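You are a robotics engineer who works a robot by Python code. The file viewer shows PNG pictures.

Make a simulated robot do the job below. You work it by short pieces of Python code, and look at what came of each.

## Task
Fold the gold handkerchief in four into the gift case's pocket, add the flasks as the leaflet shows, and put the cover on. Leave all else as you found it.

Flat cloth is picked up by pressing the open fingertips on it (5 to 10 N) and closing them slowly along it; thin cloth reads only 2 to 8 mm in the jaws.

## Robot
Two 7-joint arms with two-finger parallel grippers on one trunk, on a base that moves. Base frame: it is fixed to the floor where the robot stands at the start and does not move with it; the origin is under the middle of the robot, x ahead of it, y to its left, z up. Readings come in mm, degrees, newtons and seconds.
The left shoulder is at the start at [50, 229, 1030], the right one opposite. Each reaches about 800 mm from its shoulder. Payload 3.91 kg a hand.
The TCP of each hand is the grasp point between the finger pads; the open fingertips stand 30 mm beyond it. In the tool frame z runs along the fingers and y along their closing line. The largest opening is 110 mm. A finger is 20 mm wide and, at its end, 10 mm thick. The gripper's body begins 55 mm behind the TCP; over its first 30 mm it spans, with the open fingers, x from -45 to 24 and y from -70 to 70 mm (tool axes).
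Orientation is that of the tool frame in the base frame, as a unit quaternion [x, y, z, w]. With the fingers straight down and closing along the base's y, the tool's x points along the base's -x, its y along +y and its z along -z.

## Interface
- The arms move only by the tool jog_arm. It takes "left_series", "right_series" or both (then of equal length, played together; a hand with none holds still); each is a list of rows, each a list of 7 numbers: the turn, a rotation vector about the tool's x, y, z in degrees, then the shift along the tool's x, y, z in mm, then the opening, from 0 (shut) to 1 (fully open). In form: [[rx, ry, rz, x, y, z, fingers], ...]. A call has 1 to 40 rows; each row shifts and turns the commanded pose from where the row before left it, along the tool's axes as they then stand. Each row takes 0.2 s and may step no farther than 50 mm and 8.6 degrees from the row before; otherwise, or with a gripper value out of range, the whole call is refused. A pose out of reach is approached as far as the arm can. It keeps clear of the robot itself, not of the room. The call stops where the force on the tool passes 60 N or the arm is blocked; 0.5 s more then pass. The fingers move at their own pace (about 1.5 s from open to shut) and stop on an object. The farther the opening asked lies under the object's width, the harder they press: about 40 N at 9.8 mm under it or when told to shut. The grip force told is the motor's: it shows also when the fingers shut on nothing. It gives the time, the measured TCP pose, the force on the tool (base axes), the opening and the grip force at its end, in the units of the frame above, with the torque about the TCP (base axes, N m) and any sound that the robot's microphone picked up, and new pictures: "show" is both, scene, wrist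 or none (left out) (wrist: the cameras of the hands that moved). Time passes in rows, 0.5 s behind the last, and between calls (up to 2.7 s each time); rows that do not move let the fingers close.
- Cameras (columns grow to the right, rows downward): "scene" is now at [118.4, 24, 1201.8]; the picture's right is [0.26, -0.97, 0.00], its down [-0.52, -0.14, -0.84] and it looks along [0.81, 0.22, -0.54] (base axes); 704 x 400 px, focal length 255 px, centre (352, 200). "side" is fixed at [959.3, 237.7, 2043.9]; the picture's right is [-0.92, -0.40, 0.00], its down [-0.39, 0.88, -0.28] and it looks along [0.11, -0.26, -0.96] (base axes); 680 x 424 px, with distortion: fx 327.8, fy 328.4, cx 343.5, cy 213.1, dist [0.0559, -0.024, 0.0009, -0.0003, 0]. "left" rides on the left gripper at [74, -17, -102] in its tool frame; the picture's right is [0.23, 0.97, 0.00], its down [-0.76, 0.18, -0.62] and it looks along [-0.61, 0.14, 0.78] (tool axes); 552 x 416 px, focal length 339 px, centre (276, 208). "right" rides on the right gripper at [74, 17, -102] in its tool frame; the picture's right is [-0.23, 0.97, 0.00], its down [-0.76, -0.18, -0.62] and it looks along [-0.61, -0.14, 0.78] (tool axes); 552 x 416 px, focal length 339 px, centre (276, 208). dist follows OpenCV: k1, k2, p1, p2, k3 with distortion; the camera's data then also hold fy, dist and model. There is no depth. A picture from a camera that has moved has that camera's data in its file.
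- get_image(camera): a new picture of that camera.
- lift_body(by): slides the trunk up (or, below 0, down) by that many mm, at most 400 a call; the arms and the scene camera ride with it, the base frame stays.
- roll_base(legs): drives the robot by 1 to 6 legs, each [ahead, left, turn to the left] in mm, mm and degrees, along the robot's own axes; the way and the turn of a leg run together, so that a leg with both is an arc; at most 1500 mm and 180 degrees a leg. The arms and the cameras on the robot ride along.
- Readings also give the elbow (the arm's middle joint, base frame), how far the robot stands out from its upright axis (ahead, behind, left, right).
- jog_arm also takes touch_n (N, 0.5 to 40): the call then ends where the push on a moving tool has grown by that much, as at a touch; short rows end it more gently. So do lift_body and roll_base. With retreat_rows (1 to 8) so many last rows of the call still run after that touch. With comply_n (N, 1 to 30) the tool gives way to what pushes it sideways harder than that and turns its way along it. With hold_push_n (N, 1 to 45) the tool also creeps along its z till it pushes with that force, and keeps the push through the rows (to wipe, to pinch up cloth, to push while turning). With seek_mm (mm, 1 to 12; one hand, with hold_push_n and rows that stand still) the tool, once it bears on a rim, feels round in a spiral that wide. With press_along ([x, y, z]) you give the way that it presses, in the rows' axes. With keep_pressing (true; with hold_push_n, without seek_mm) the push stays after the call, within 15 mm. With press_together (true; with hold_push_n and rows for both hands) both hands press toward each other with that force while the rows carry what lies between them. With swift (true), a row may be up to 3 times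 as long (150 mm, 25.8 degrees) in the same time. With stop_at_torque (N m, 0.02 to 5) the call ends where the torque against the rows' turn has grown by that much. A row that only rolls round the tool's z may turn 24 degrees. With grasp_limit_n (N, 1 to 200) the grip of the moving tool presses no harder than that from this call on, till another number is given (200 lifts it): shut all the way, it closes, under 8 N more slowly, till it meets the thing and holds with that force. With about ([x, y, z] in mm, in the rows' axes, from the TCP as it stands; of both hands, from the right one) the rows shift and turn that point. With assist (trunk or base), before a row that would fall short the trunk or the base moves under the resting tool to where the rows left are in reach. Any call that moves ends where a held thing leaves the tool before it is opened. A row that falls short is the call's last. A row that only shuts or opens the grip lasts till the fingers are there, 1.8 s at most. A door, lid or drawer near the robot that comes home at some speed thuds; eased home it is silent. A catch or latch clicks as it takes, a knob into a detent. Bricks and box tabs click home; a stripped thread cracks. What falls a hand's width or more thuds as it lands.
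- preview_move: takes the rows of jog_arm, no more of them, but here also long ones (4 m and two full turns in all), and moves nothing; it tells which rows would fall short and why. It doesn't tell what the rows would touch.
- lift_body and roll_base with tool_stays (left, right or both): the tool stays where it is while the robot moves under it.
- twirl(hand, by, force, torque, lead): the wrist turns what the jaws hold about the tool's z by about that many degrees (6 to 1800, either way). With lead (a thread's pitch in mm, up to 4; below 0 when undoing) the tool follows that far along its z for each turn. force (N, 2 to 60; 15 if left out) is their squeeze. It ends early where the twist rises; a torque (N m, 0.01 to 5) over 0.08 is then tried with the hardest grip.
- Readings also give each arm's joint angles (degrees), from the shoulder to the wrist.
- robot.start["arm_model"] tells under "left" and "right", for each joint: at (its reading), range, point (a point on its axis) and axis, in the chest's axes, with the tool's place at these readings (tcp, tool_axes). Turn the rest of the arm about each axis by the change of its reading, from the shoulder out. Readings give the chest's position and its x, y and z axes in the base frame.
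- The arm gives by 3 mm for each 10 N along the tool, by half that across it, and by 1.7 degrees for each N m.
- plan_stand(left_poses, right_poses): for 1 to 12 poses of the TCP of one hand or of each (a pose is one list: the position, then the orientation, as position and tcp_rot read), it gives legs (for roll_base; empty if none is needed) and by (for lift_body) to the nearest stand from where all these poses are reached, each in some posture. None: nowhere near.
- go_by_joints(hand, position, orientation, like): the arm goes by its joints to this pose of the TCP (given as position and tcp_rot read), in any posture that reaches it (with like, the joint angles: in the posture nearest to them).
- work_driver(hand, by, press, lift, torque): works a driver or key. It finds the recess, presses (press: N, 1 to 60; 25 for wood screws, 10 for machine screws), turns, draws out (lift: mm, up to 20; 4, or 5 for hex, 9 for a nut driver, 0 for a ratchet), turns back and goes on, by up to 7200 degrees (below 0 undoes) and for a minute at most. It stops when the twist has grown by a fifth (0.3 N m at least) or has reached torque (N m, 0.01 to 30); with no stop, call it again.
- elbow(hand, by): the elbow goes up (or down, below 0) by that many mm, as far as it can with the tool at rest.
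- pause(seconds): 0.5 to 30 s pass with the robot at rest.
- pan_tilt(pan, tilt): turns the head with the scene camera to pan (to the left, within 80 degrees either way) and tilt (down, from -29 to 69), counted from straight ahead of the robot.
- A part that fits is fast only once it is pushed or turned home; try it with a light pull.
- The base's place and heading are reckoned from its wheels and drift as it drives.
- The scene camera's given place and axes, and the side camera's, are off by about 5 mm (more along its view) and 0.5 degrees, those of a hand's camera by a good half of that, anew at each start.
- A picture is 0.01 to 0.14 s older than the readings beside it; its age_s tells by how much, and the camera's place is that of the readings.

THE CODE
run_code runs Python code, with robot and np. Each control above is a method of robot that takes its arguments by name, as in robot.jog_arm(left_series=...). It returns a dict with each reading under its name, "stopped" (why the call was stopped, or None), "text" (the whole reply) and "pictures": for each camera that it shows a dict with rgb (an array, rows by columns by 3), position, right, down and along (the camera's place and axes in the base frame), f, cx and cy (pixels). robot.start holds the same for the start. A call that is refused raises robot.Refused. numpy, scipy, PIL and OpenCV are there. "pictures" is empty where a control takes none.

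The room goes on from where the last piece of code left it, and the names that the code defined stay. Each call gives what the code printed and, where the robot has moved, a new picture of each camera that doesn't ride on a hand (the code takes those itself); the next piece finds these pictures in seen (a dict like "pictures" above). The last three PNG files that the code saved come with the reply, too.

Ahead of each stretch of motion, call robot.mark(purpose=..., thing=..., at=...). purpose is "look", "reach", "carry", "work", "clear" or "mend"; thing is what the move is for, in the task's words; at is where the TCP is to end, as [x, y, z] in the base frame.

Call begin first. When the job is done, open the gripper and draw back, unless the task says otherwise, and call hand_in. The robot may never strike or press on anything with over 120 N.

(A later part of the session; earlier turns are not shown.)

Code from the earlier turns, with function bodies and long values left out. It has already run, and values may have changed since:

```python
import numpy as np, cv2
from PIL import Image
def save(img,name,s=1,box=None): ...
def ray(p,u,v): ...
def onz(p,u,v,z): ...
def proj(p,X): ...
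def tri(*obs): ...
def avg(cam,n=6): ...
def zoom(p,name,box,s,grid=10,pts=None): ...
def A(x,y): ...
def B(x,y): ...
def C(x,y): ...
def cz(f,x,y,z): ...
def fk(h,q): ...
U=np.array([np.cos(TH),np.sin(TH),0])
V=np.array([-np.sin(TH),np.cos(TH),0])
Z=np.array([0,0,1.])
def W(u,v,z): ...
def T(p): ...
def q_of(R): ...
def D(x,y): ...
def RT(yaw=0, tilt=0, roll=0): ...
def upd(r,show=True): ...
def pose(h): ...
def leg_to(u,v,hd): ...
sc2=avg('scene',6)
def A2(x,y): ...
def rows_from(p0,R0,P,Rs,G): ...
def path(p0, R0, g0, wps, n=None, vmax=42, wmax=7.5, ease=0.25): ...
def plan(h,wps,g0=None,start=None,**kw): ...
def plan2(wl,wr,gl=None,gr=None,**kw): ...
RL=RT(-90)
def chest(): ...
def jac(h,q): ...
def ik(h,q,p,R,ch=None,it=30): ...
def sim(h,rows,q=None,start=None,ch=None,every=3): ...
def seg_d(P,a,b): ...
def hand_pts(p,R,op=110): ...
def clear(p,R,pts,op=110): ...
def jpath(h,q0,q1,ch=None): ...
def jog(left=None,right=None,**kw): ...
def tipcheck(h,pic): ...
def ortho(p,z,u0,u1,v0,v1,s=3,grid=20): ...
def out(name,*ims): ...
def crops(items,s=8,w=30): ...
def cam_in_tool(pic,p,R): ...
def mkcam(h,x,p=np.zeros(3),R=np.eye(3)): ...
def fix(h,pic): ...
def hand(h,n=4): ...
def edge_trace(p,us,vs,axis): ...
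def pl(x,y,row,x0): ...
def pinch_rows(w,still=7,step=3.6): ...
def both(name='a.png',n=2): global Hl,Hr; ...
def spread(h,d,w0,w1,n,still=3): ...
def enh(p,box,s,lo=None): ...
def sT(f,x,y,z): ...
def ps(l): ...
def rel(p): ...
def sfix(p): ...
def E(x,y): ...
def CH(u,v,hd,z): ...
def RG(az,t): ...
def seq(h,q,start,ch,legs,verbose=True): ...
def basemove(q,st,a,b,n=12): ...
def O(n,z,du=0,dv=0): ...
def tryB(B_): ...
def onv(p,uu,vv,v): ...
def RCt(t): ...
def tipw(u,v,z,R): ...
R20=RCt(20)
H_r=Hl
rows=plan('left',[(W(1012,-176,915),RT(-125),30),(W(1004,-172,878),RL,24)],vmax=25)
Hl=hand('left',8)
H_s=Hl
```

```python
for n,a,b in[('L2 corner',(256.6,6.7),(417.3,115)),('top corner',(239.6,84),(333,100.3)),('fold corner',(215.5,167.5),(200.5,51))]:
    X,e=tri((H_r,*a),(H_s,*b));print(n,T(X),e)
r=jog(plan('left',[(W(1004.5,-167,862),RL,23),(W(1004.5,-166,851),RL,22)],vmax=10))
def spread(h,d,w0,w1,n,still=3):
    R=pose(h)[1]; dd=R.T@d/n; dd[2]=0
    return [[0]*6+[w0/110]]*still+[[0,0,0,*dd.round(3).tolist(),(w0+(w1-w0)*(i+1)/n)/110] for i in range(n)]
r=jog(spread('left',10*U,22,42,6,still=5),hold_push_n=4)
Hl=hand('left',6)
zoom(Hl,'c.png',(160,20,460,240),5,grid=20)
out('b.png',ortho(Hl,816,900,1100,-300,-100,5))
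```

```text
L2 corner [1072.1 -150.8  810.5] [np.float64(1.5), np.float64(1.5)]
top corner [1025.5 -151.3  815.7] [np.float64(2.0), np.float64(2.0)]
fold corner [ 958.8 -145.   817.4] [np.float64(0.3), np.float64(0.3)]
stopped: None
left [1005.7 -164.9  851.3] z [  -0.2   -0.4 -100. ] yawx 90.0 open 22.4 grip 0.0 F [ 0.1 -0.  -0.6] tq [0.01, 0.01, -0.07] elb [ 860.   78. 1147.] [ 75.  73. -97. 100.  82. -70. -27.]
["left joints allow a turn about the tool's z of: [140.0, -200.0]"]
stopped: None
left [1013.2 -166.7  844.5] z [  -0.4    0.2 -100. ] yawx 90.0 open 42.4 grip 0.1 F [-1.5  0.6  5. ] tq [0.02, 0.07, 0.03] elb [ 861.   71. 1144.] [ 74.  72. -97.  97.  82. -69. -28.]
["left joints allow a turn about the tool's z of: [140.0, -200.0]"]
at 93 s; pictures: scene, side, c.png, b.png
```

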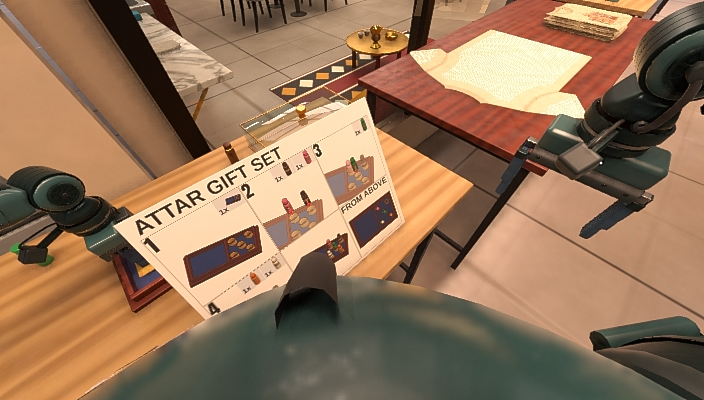

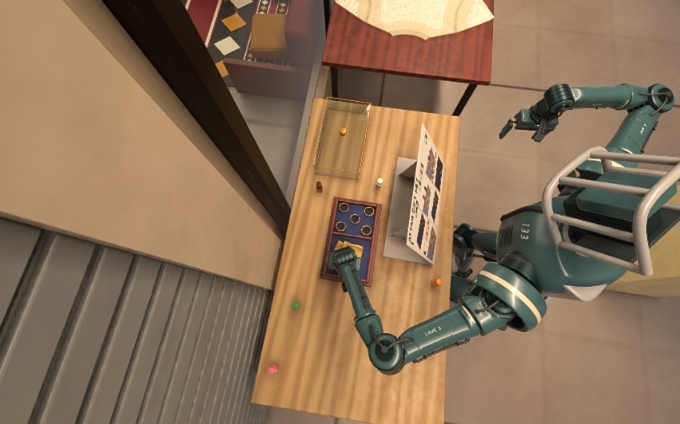

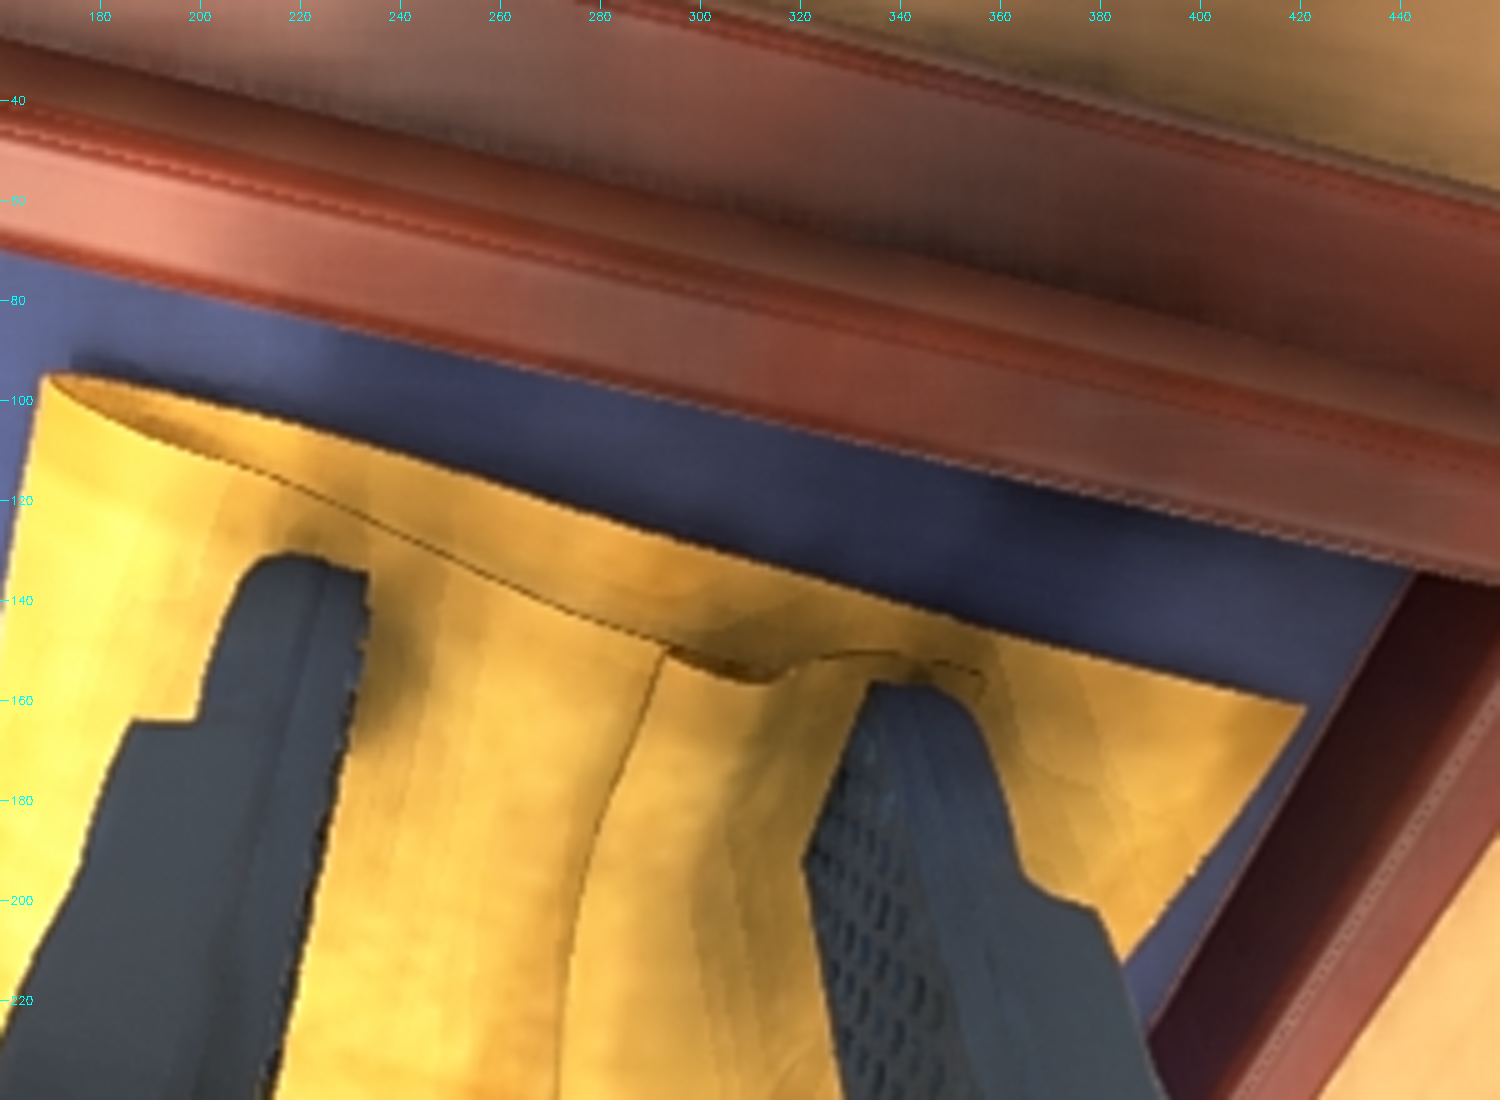

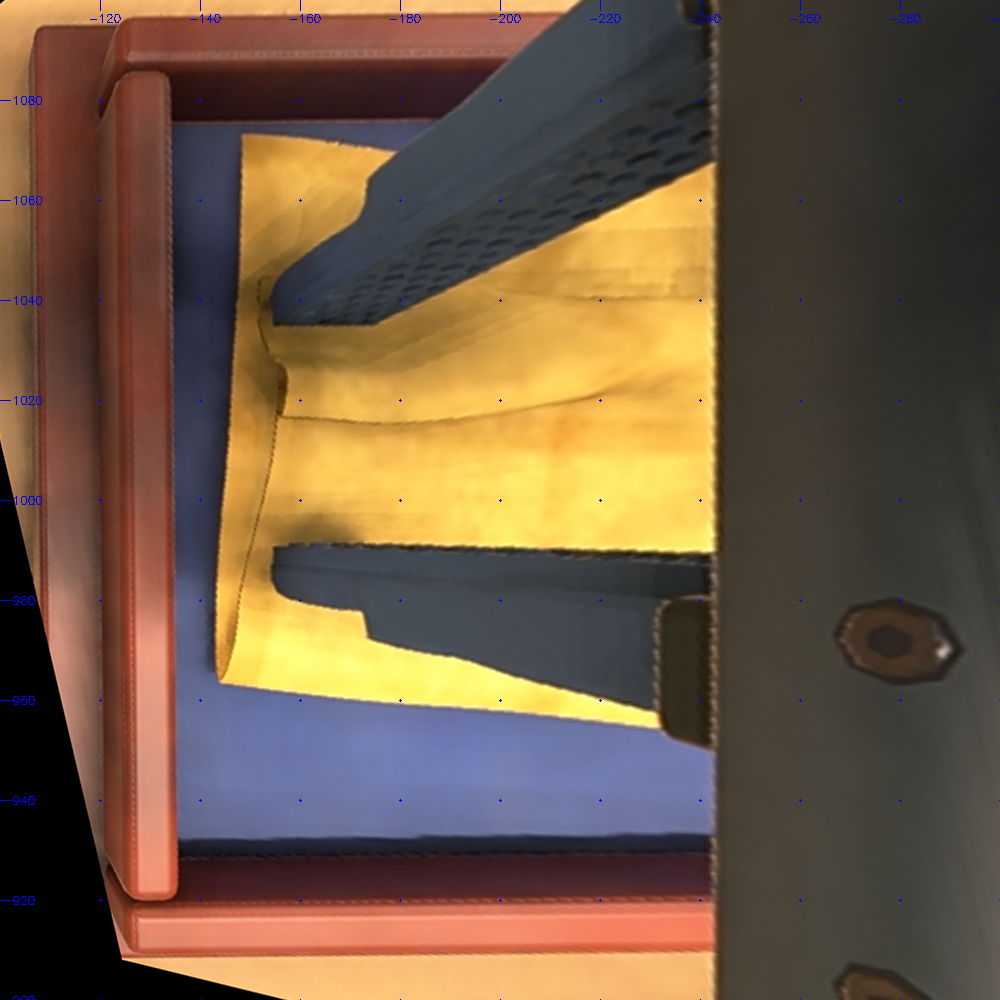

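```python
r=jog(spread('left',6*U,42,65,7,still=0),hold_push_n=4)
Hl=hand('left',6)
zoom(Hl,'c.png',(140,20,460,240),4.6,grid=20)
out('b.png',ortho(Hl,816,900,1100,-300,-100,5))
```

```text
stopped: None
left [1019.9 -166.   845.1] z [  -0.7   -0.1 -100. ] yawx 89.9 open 64.6 grip 0.1 F [-1.9 -0.5  6.2] tq [0.0, 0.04, 0.01] elb [ 867.   70. 1142.] [ 74.  71. -96.  95.  83. -69. -30.]
["left joints allow a turn about the tool's z of: [140.0, -200.0]"]
at 95 s; pictures: scene, side, c.png, b.png
```

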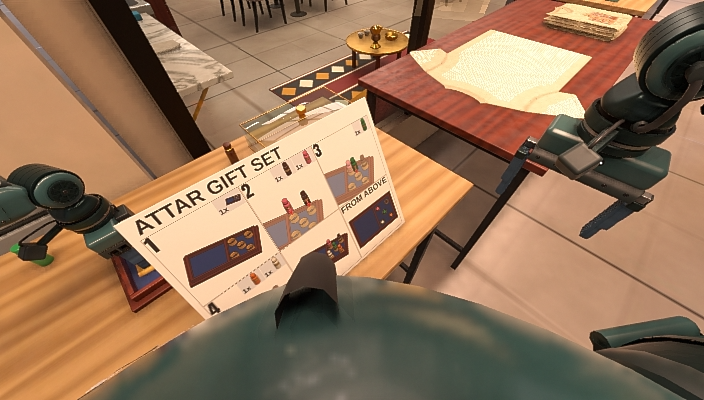

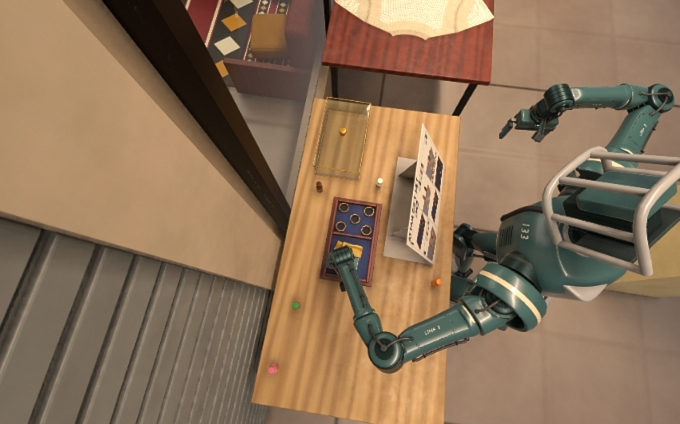

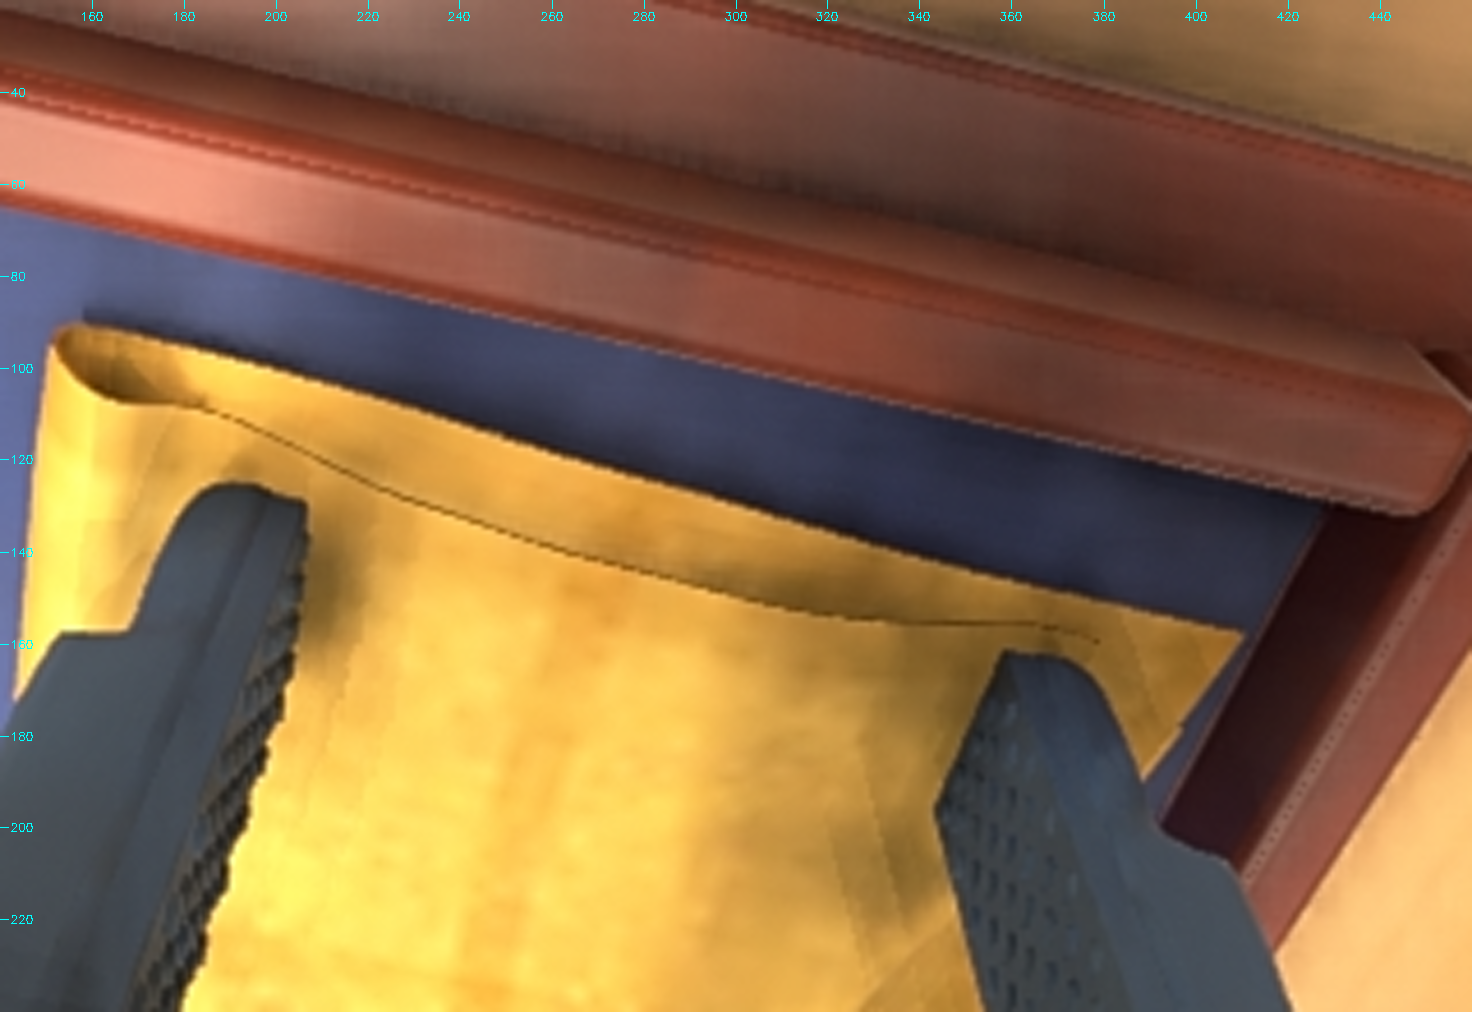

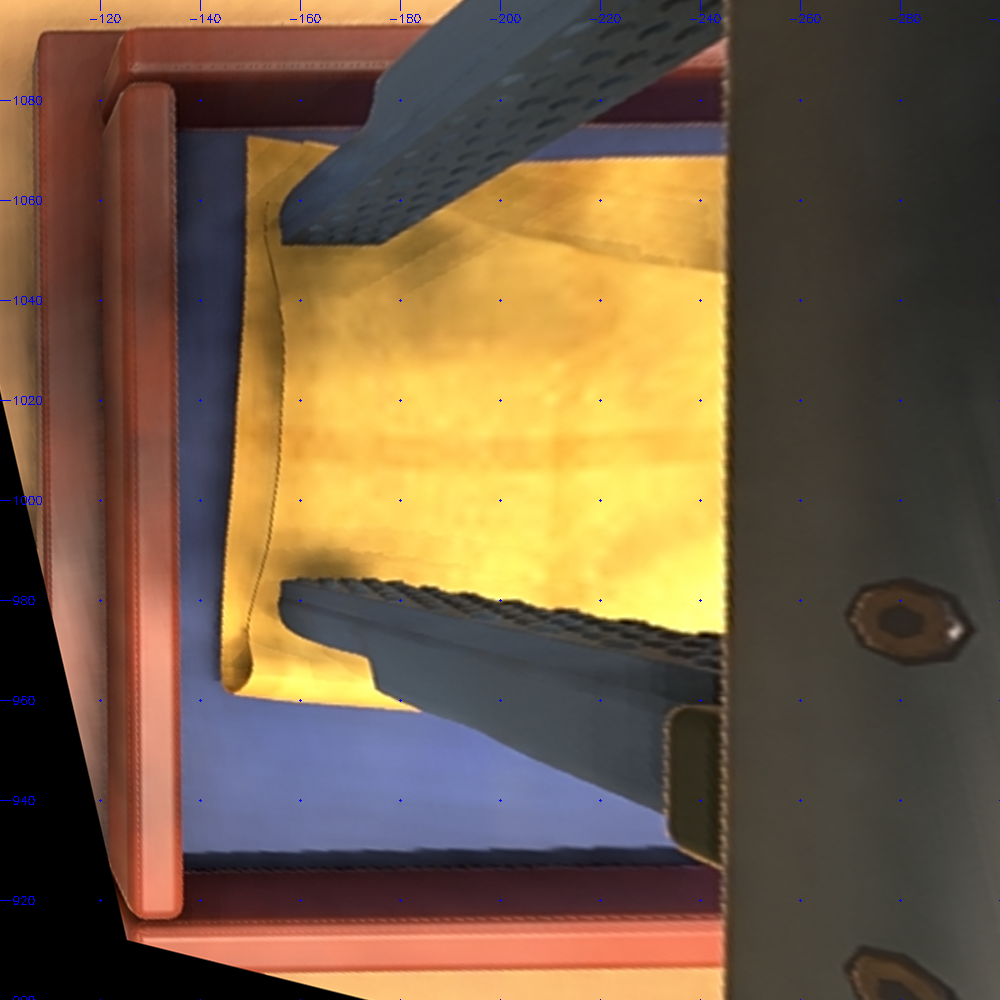

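```python
def grasp_tcp(u,v,zb,R,hg=40,dz=22): return W(u,v,zb+hg)-dz*R[:,2]
Rp=RG(28,33); g=grasp_tcp(1193,209,799.5,Rp)
robot.mark(purpose='reach',thing='pink flask',at=g.round().tolist())
p0,R0=pose('left')
rows=plan('left',[(p0+45*Z,R0,65),(W(1070,-20,960),RG(60,14),62),(g-70*Rp[:,2],Rp,60)],vmax=38)
print(len(rows),robot.preview_move(left_series=rows)['text'])
o=sim('left',rows,every=4)
r=jog(rows)
Hl=hand('left',6);H_k=Hl
zoom(Hl,'a.png',(0,0,552,330),2.6,grid=50)
zoom(avg('side',4),'c.png',(310,190,390,295),10)
```

```text
16 every row is in reach
4 [1024.1 -153.6  913.2] [ 81.  75. -93.  99.  84. -81. -36.] elbow [ 858.   82. 1162.] err 0.0
8 [1071.6  -15.6  960. ] [ 87.  87. -93.  95.  75. -87. -77.] elbow [ 814.  131. 1175.] err 0.0
12 [1118.2  108.5  947.6] [  84.   96.  -96.   85.   67.  -67. -109.] elbow [ 775.  160. 1178.] err 0.0
16 [1148.8  185.5  916.7] [  80.   96. -102.   71.   71.  -46. -129.] elbow [ 775.  160. 1176.] err 0.0
stopped: None
left [1145.7  186.1  916.5] z [ 48.1  25.8 -83.8] yawx 28.1 open 60.6 grip 0.0 F [ 0.   0.4 -0.5] tq [0.0, -0.01, -0.04] elb [ 772.  160. 1179.] [  78.   96. -100.   72.   71.  -45. -128.]
["left joints allow a turn about the tool's z of: [40.0, -300.0]"]
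at 99 s; pictures: scene, side, a.png, c.png
```

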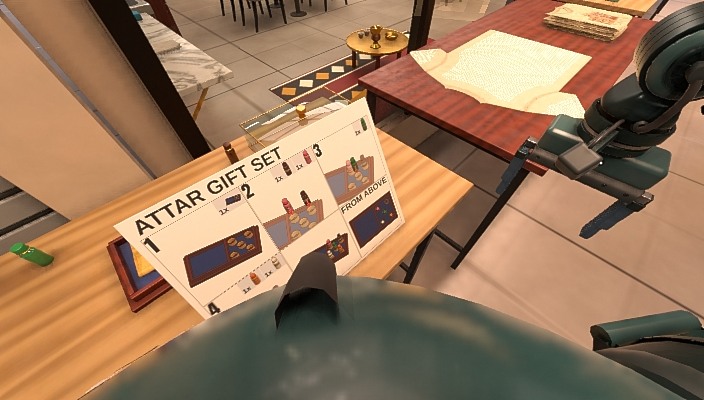

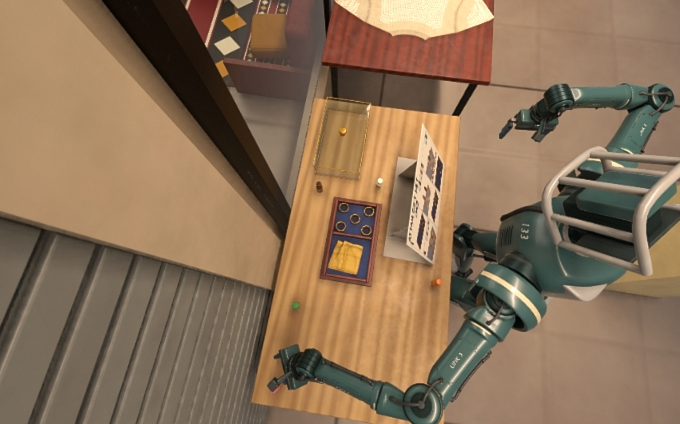

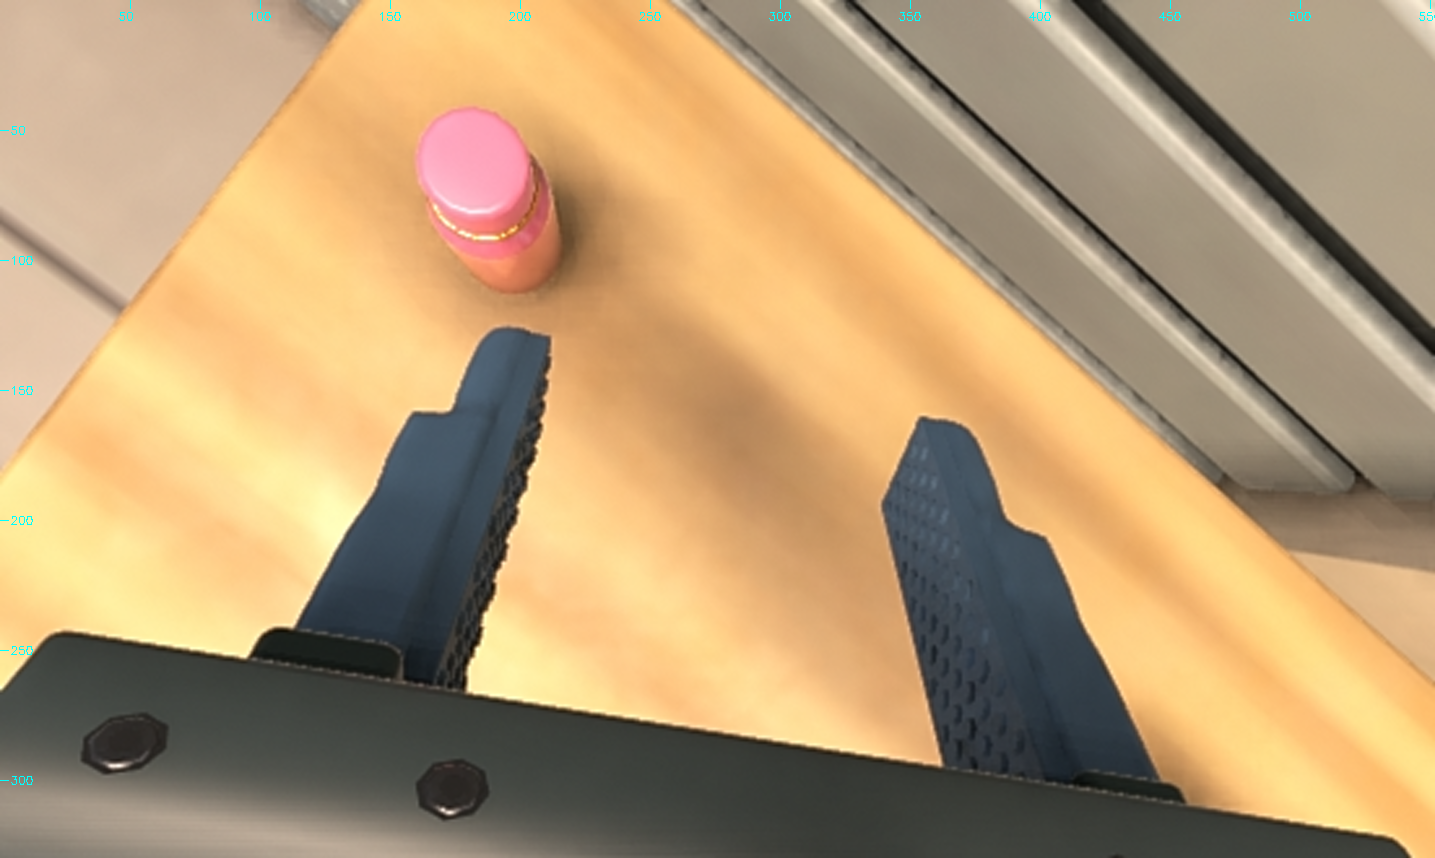

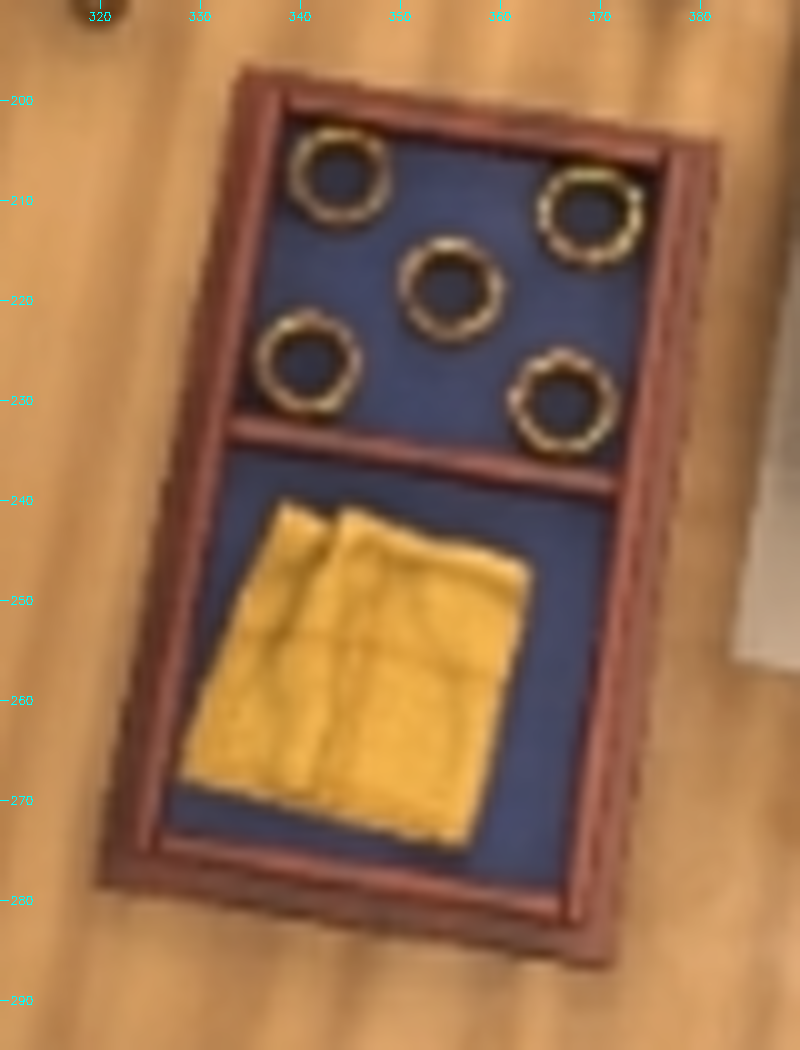

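```python
print(T(onz(Hl,182.3,62,868)),T(onz(Hl,197,93,800)),'expected px',proj(Hl,W(1193,209,868)))
print(T(Hl['position']),T(Hl['along']*100))
print('side now',T(onz(*B(127,662),868)),'sc2',T(onz(sc2,273,106,868)))
def circ(c,r,n=48): a=np.linspace(0,2*np.pi,n); return c+r*(np.cos(a)[:,None]*U+np.sin(a)[:,None]*V)
def overlay(p,name,box,s,curves,gamma=1):
    im=cv2.resize(p['rgb'][box[1]:box[3],box[0]:box[2]],None,fx=s,fy=s,interpolation=cv2.INTER_CUBIC).copy()
    if gamma!=1: im=(255*(im/255.)**gamma).astype(np.uint8)
    for c in curves:
        uv=(proj(p,c).T-box[:2])*s; cv2.polylines(im,[(uv*16).astype(np.int32)],False,(0,255,255),1,cv2.LINE_AA,4)
    if name: Image.fromarray(im).save(name)
    return im
def flask_curves(u,v,zb=799.5,H=68,rb=12,rc=10): return [circ(W(u,v,zb),rb),circ(W(u,v,zb+H-22),rb),circ(W(u,v,zb+H),rc)]
c=T(onz(Hl,182.3,62,868)); overlay(Hl,'a.png',(140,25,240,125),9,flask_curves(c[0],c[1]))
zoom(avg('side',4),'b.png',(250,320,340,410),9)
```

```text
[1170.9  260.7  868. ] [1171.2  261.2  800. ] expected px [292.46812213  98.1370684 ]
[1145.2  208.8 1042.7] [ -0.5 -16.2 -98.7]
side now [1188.7  215.4  868. ] sc2 [1168.6  198.3  868. ]
at 99 s; pictures: a.png, b.png
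```

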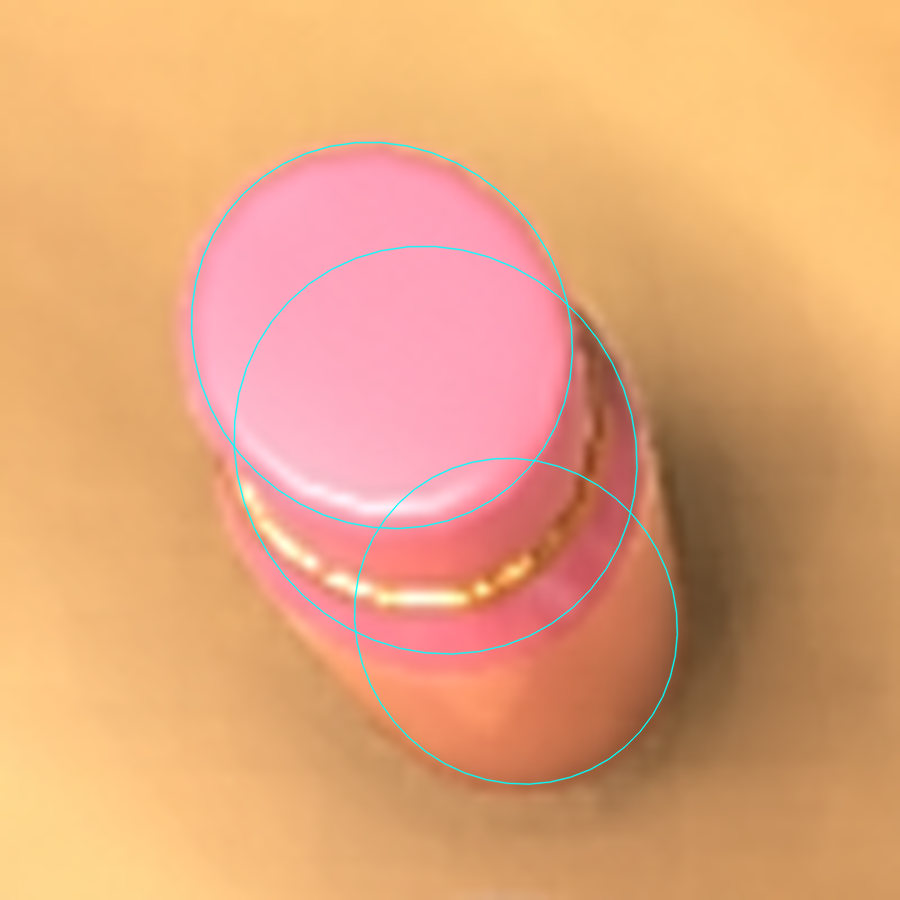

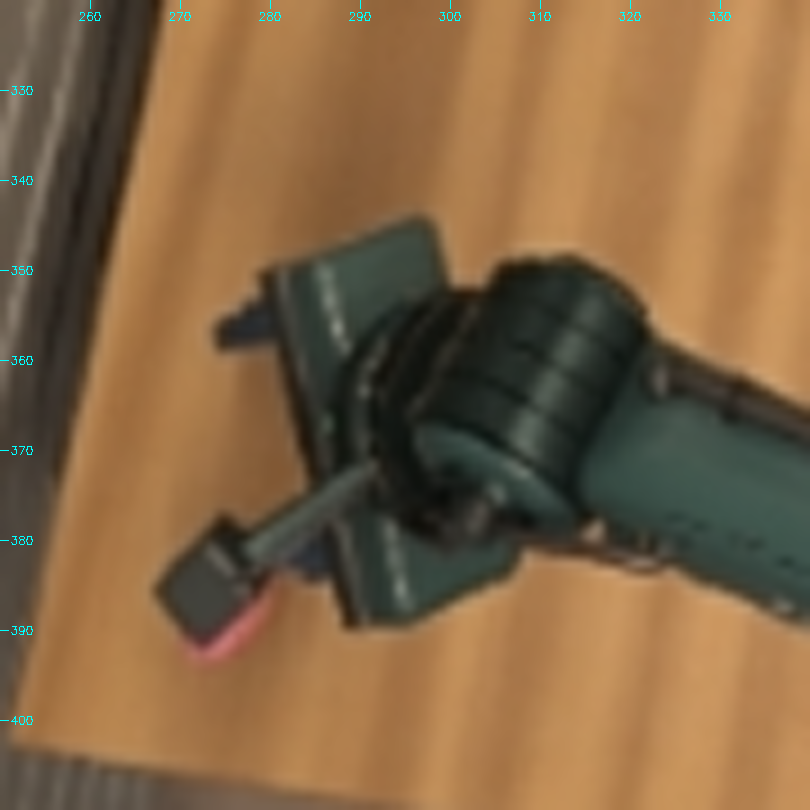

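```python
def fit_top(H,z,guess,rad=10.3,show=None):
    # refine the cap's centre on the plane z by its outline
    s=5;u0,v0=guess; im=ortho(H,z,u0-25,u0+25,v0-25,v0+25,s,grid=0).astype(np.float32)
    g=np.sqrt(sum(cv2.Sobel(cv2.GaussianBlur(im[...,k],(0,0),1.5),cv2.CV_32F,1,0)**2+cv2.Sobel(cv2.GaussianBlur(im[...,k],(0,0),1.5),cv2.CV_32F,0,1)**2 for k in range(3)))
    g=np.sqrt(g); k=np.zeros((int(2*rad*s)+11,)*2,np.float32); c=k.shape[0]//2; cv2.circle(k,(c,c),int(rad*s),1,3)
    sc_=cv2.filter2D(g,-1,k); m=np.zeros_like(sc_); m[125-30:125+30,125-30:125+30]=1
    y,x=np.unravel_index((sc_*m).argmax(),sc_.shape); return np.array([u0+25-(y+.5)/s,v0+25-(x+.5)/s])
c=fit_top(Hl,868,(1171,260.7));print(c)
Rp=RG(32,33); g=grasp_tcp(c[0],c[1],799.5,Rp)
robot.mark(purpose='reach',thing='pink flask',at=g.round().tolist())
rows=plan('left',[(g-62*Rp[:,2],Rp,56)],vmax=22)
print(robot.preview_move(left_series=rows+[[0,0,0,0,0,62,0.5]])['text'])
r=jog(rows)
Hl=hand('left',4)
uv=proj(Hl,W(*c,868)).astype(int); c2=fit_top(Hl,868,c);print(c2)
out('a.png',overlay(Hl,None,(uv[0]-60,max(0,uv[1]-50),uv[0]+60,max(0,uv[1]-50)+120),7,flask_curves(*c2,rb=12.5,rc=10.5)))
X,e=tri((H_k,*proj(H_k,W(*c,868))),(Hl,*proj(Hl,W(*c2,868))));print(T(X),e)
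```

```text
[1170.3  260.8]
every row is in reach
stopped: None
left [1132.4  237.9  909.9] z [ 46.3  28.9 -83.8] yawx 32.3 open 56.2 grip 0.0 F [-0.1  0.5 -0.1] tq [-0.01, 0.02, 0.01] elb [ 767.  163. 1179.] [  76.   98. -102.   66.   77.  -42. -132.]
["left joints allow a turn about the tool's z of: [40.0, -300.0]"]
[1164.4  266.7]
[1172.1  268.3  841. ] [np.float64(2.1), np.float64(2.1)]
at 100 s; pictures: scene, side, a.png
```

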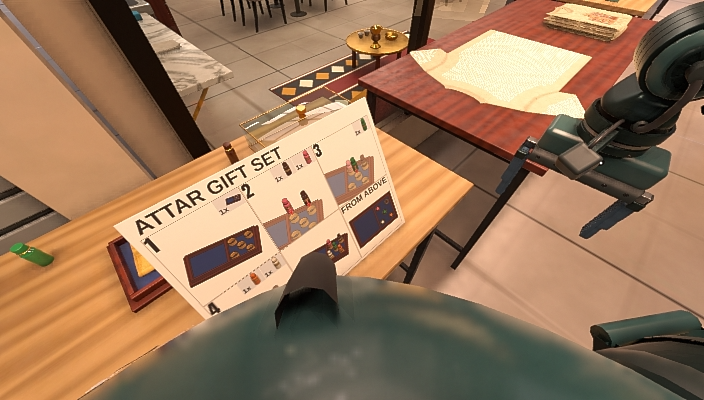

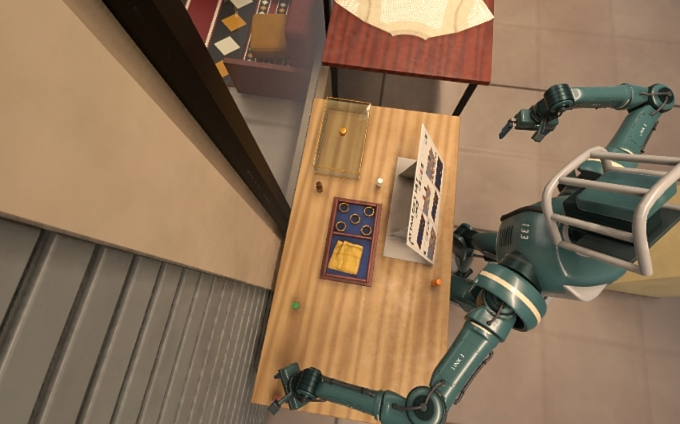

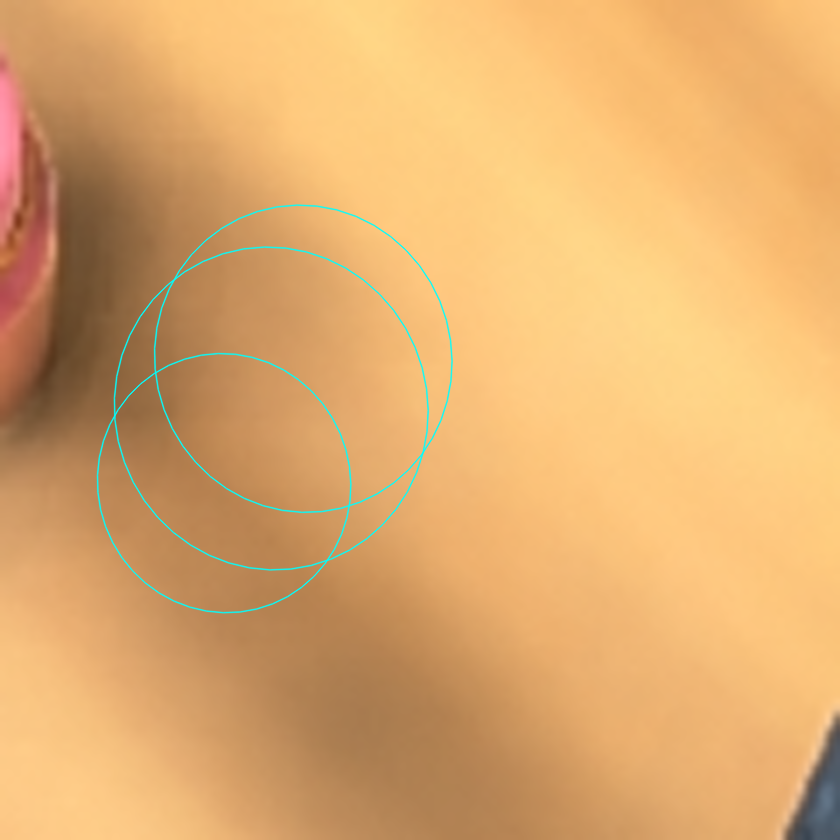

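```python
H1=hand('left',1);zoom(H1,'a.png',(0,0,552,330),2.6,grid=50)
o=robot.get_image(camera='left');print(o['text'],o['taken'])
zoom(avg('side',4),'b.png',(240,334,330,424),9)
print(r['text'])
```

```text
taken 
time: 99.7
left_position: [1039.4, 508.4, 909.9]
left_tcp_rot: [0.881, 0.378, 0.262, -0.111]
left_ft_force: [-0.2, 0.5, -0.1]
left_torque: [-0.01, 0.02, 0.01]
left_opening: 56.2
left_grip_force: 0.0
left_joint angles: [76.1, 98.1, -101.8, 66.3, 76.9, -41.7, -132.1]
left_elbow: [703.2, 346.1, 1179.4]
right_position: [646.3, -545.0, 1038.6]
right_tcp_rot: [0.58, 0.815, 0.003, -0.001]
right_ft_force: [0.3, 0.7, -0.9]
right_torque: [-0.01, 0.0, 0.01]
right_opening: 108.4
right_grip_force: 0.0
right_joint angles: [87.3, 86.7, -75.1, 137.5, -80.8, 98.1, -78.2]
right_elbow: [380.5, -681.9, 1182.8]
left joints allow a turn about the tool's z of: [40.0, -300.0]
trunk travel left (down, up): [-399.0, 104.0]
robot x, y, heading: [490.2, -149.2, -20.6]
stands out: [348.0, 295.0, 845.0, 600.0]
chest position: [487.9, -146.9, 1178.2]
chest axes: [[0.9365, -0.3506, 0.0001], [0.3506, 0.9365, 0.0], [-0.0001, 0.0001, 1.0]]
head pan, tilt: [-8.0, 51.9]
at 100 s; pictures: a.png, b.png
```

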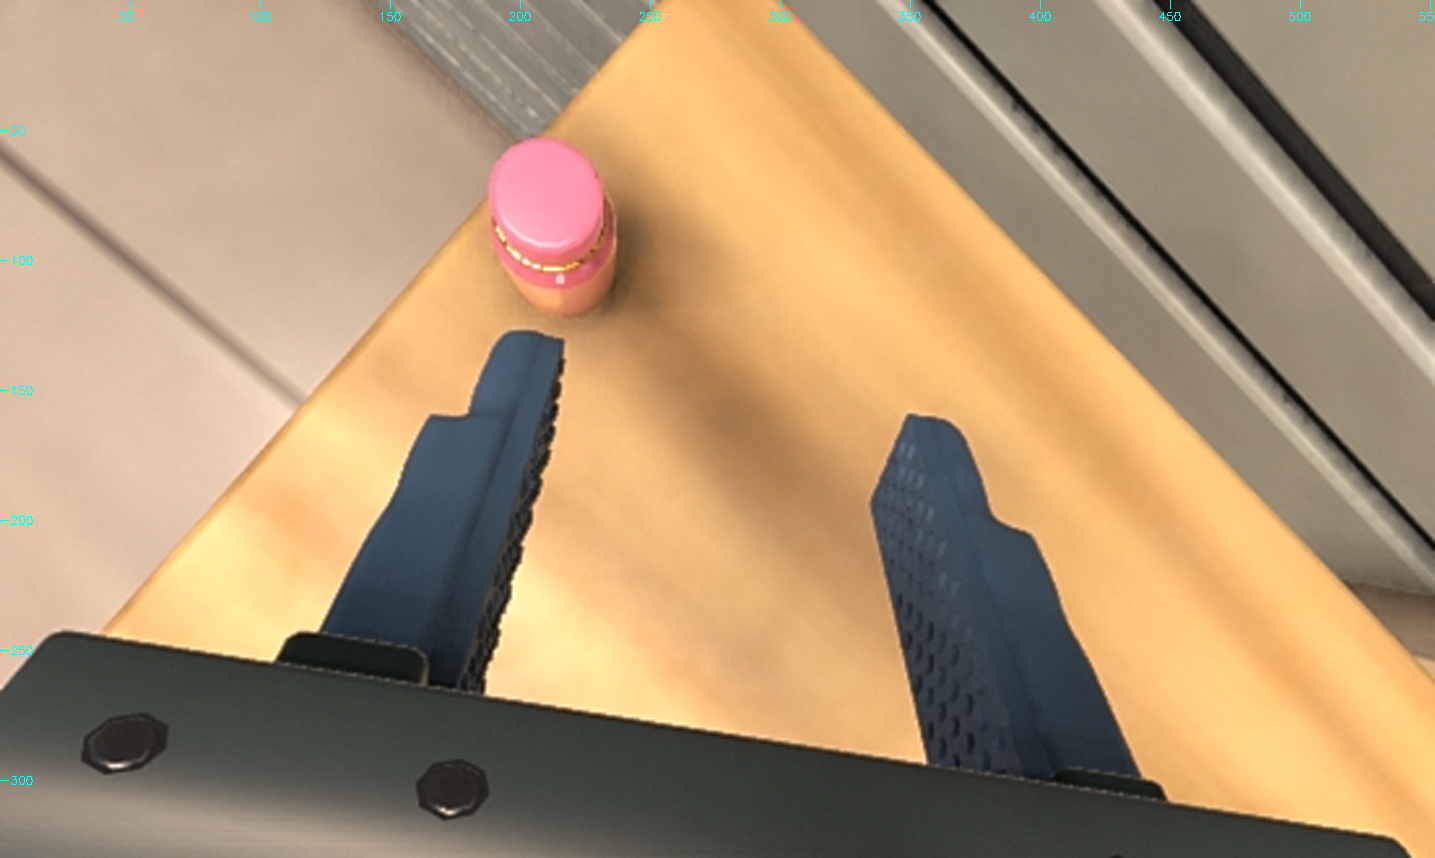

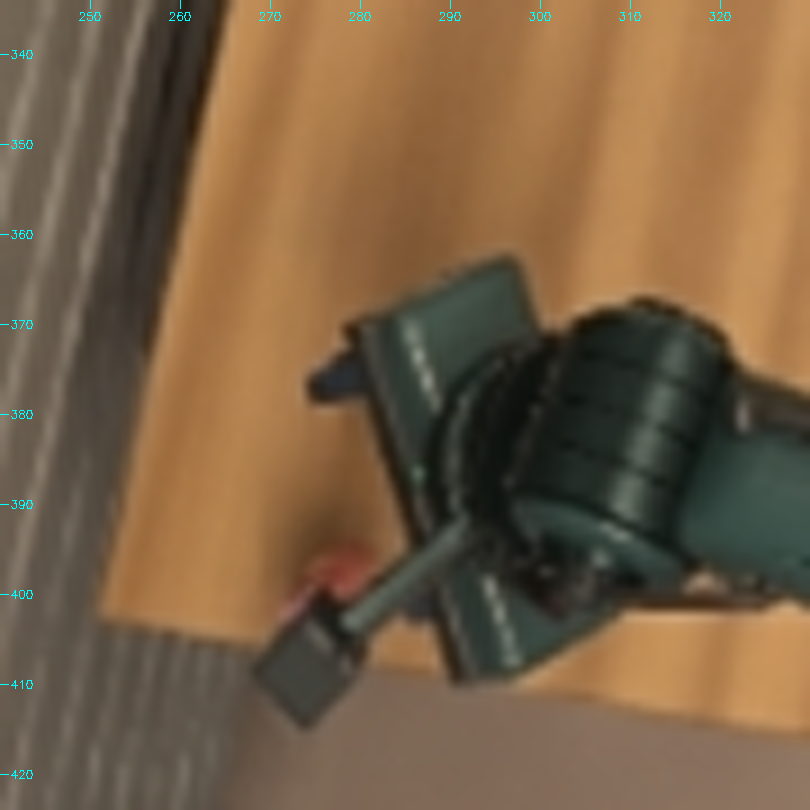

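```python
g0=T(onz(H1,210.5,74.5,868))[:2]
print(g0,fit_top(Hl,868,g0),fit_top(H1,868,g0))
for i in range(5):
    raw=robot.get_image(camera='left')['pictures']['left']; print(raw['age_s'],fit_top(fix('left',raw),868,g0))
print('edge',[T(onz(H1,x/2.6,y/2.6,799.5)) for x,y in[(660,0),(300,408),(100,635)]],[T(onz(H_k,x/2.6,y/2.6,799.5)) for x,y in[(360,0),(0,472)]])
print('far edge',[T(onz(H1,x/2.6,y/2.6,799.5)) for x,y in[(787,0),(1435,680)]],[T(onz(H_k,x/2.6,y/2.6,799.5)) for x,y in[(668,0),(1435,690)]])
print(T(pose('left')[0]+pose('left')[1]@[0,-28,30]))
c=fit_top(H1,868,g0);overlay(H1,'a.png',(160,35,260,135),9,flask_curves(*c,rb=12.5,rc=10.5))
```

```text
[1155.4  298.8] [1154.9  298.7] [1154.7  298.7]
0.139 [1154.7  298.7]
0.139 [1154.9  298.7]
0.139 [1154.7  298.7]
0.139 [1154.9  298.7]
0.139 [1154.9  298.7]
edge [array([1221.4,  326.2,  799.5]), array([1083.2,  322.8,  799.5]), array([1006.5,  320.8,  799.5])] [array([1193.3,  325.7,  799.5]), array([1044.1,  322.6,  799.5])]
far edge [array([1245.2,  303.6,  799.5]), array([1250.3,   24.9,  799.5])] [array([1245.7,  268.8,  799.5]), array([1249.9,  -41.1,  799.5])]
[1131.3  270.3  884.7]
at 100 s; pictures: a.png
```

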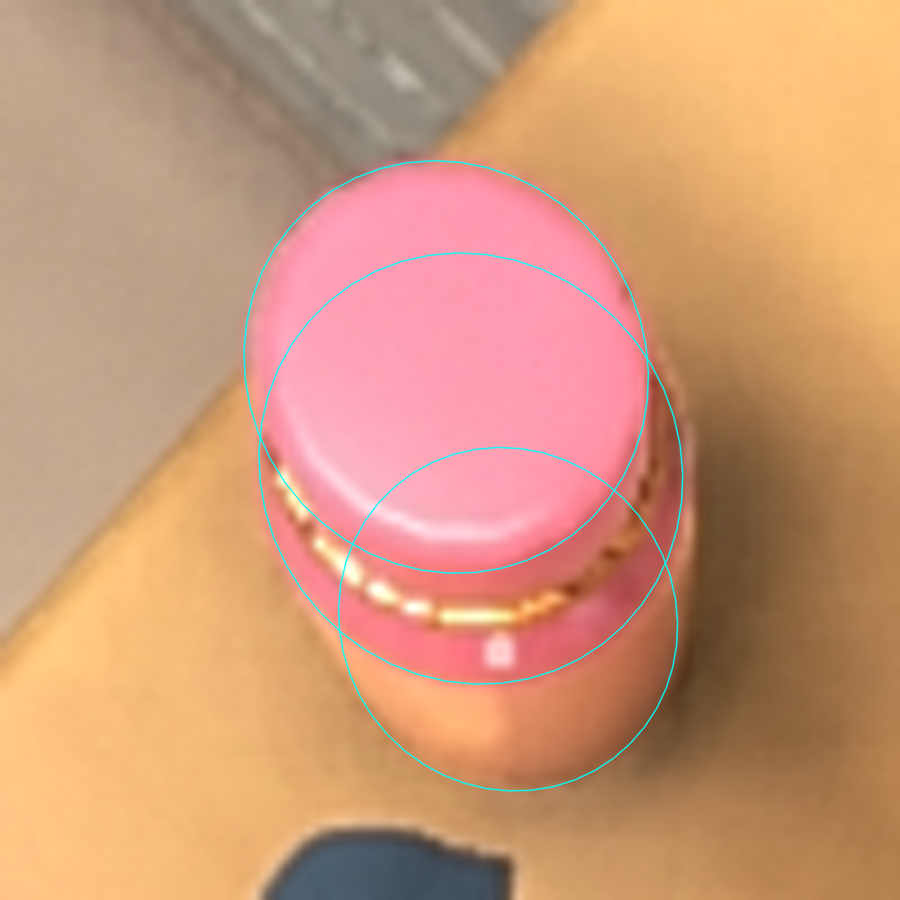

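```python
Rp=RG(33,34); g=grasp_tcp(1154.8,298.7,799.5,Rp)
robot.mark(purpose='reach',thing='pink flask',at=g.round().tolist())
rows=plan('left',[(g-48*Rp[:,2]+3*Rp[:,1]*-1,Rp,68),(g,Rp,66)],vmax=30,ease=0.12)
print(len(rows),robot.preview_move(left_series=rows)['text'])
r=jog(rows)
Hl=hand('left',3)
zoom(Hl,'a.png',(100,40,460,300),4,grid=20)
```

```text
4 every row is in reach
stopped: None
left [1143.9  292.4  856.8] z [ 47.1  30.5 -82.7] yawx 32.6 open 66.5 grip 0.0 F [-0.   0.6 -0.3] tq [0.0, 0.02, 0.01] elb [ 810.  134. 1157.] [  68.   87. -115.   43.  110.  -27. -153.]
["left joints allow a turn about the tool's z of: [20.0, -330.0]"]
at 101 s; pictures: scene, side, a.png
```

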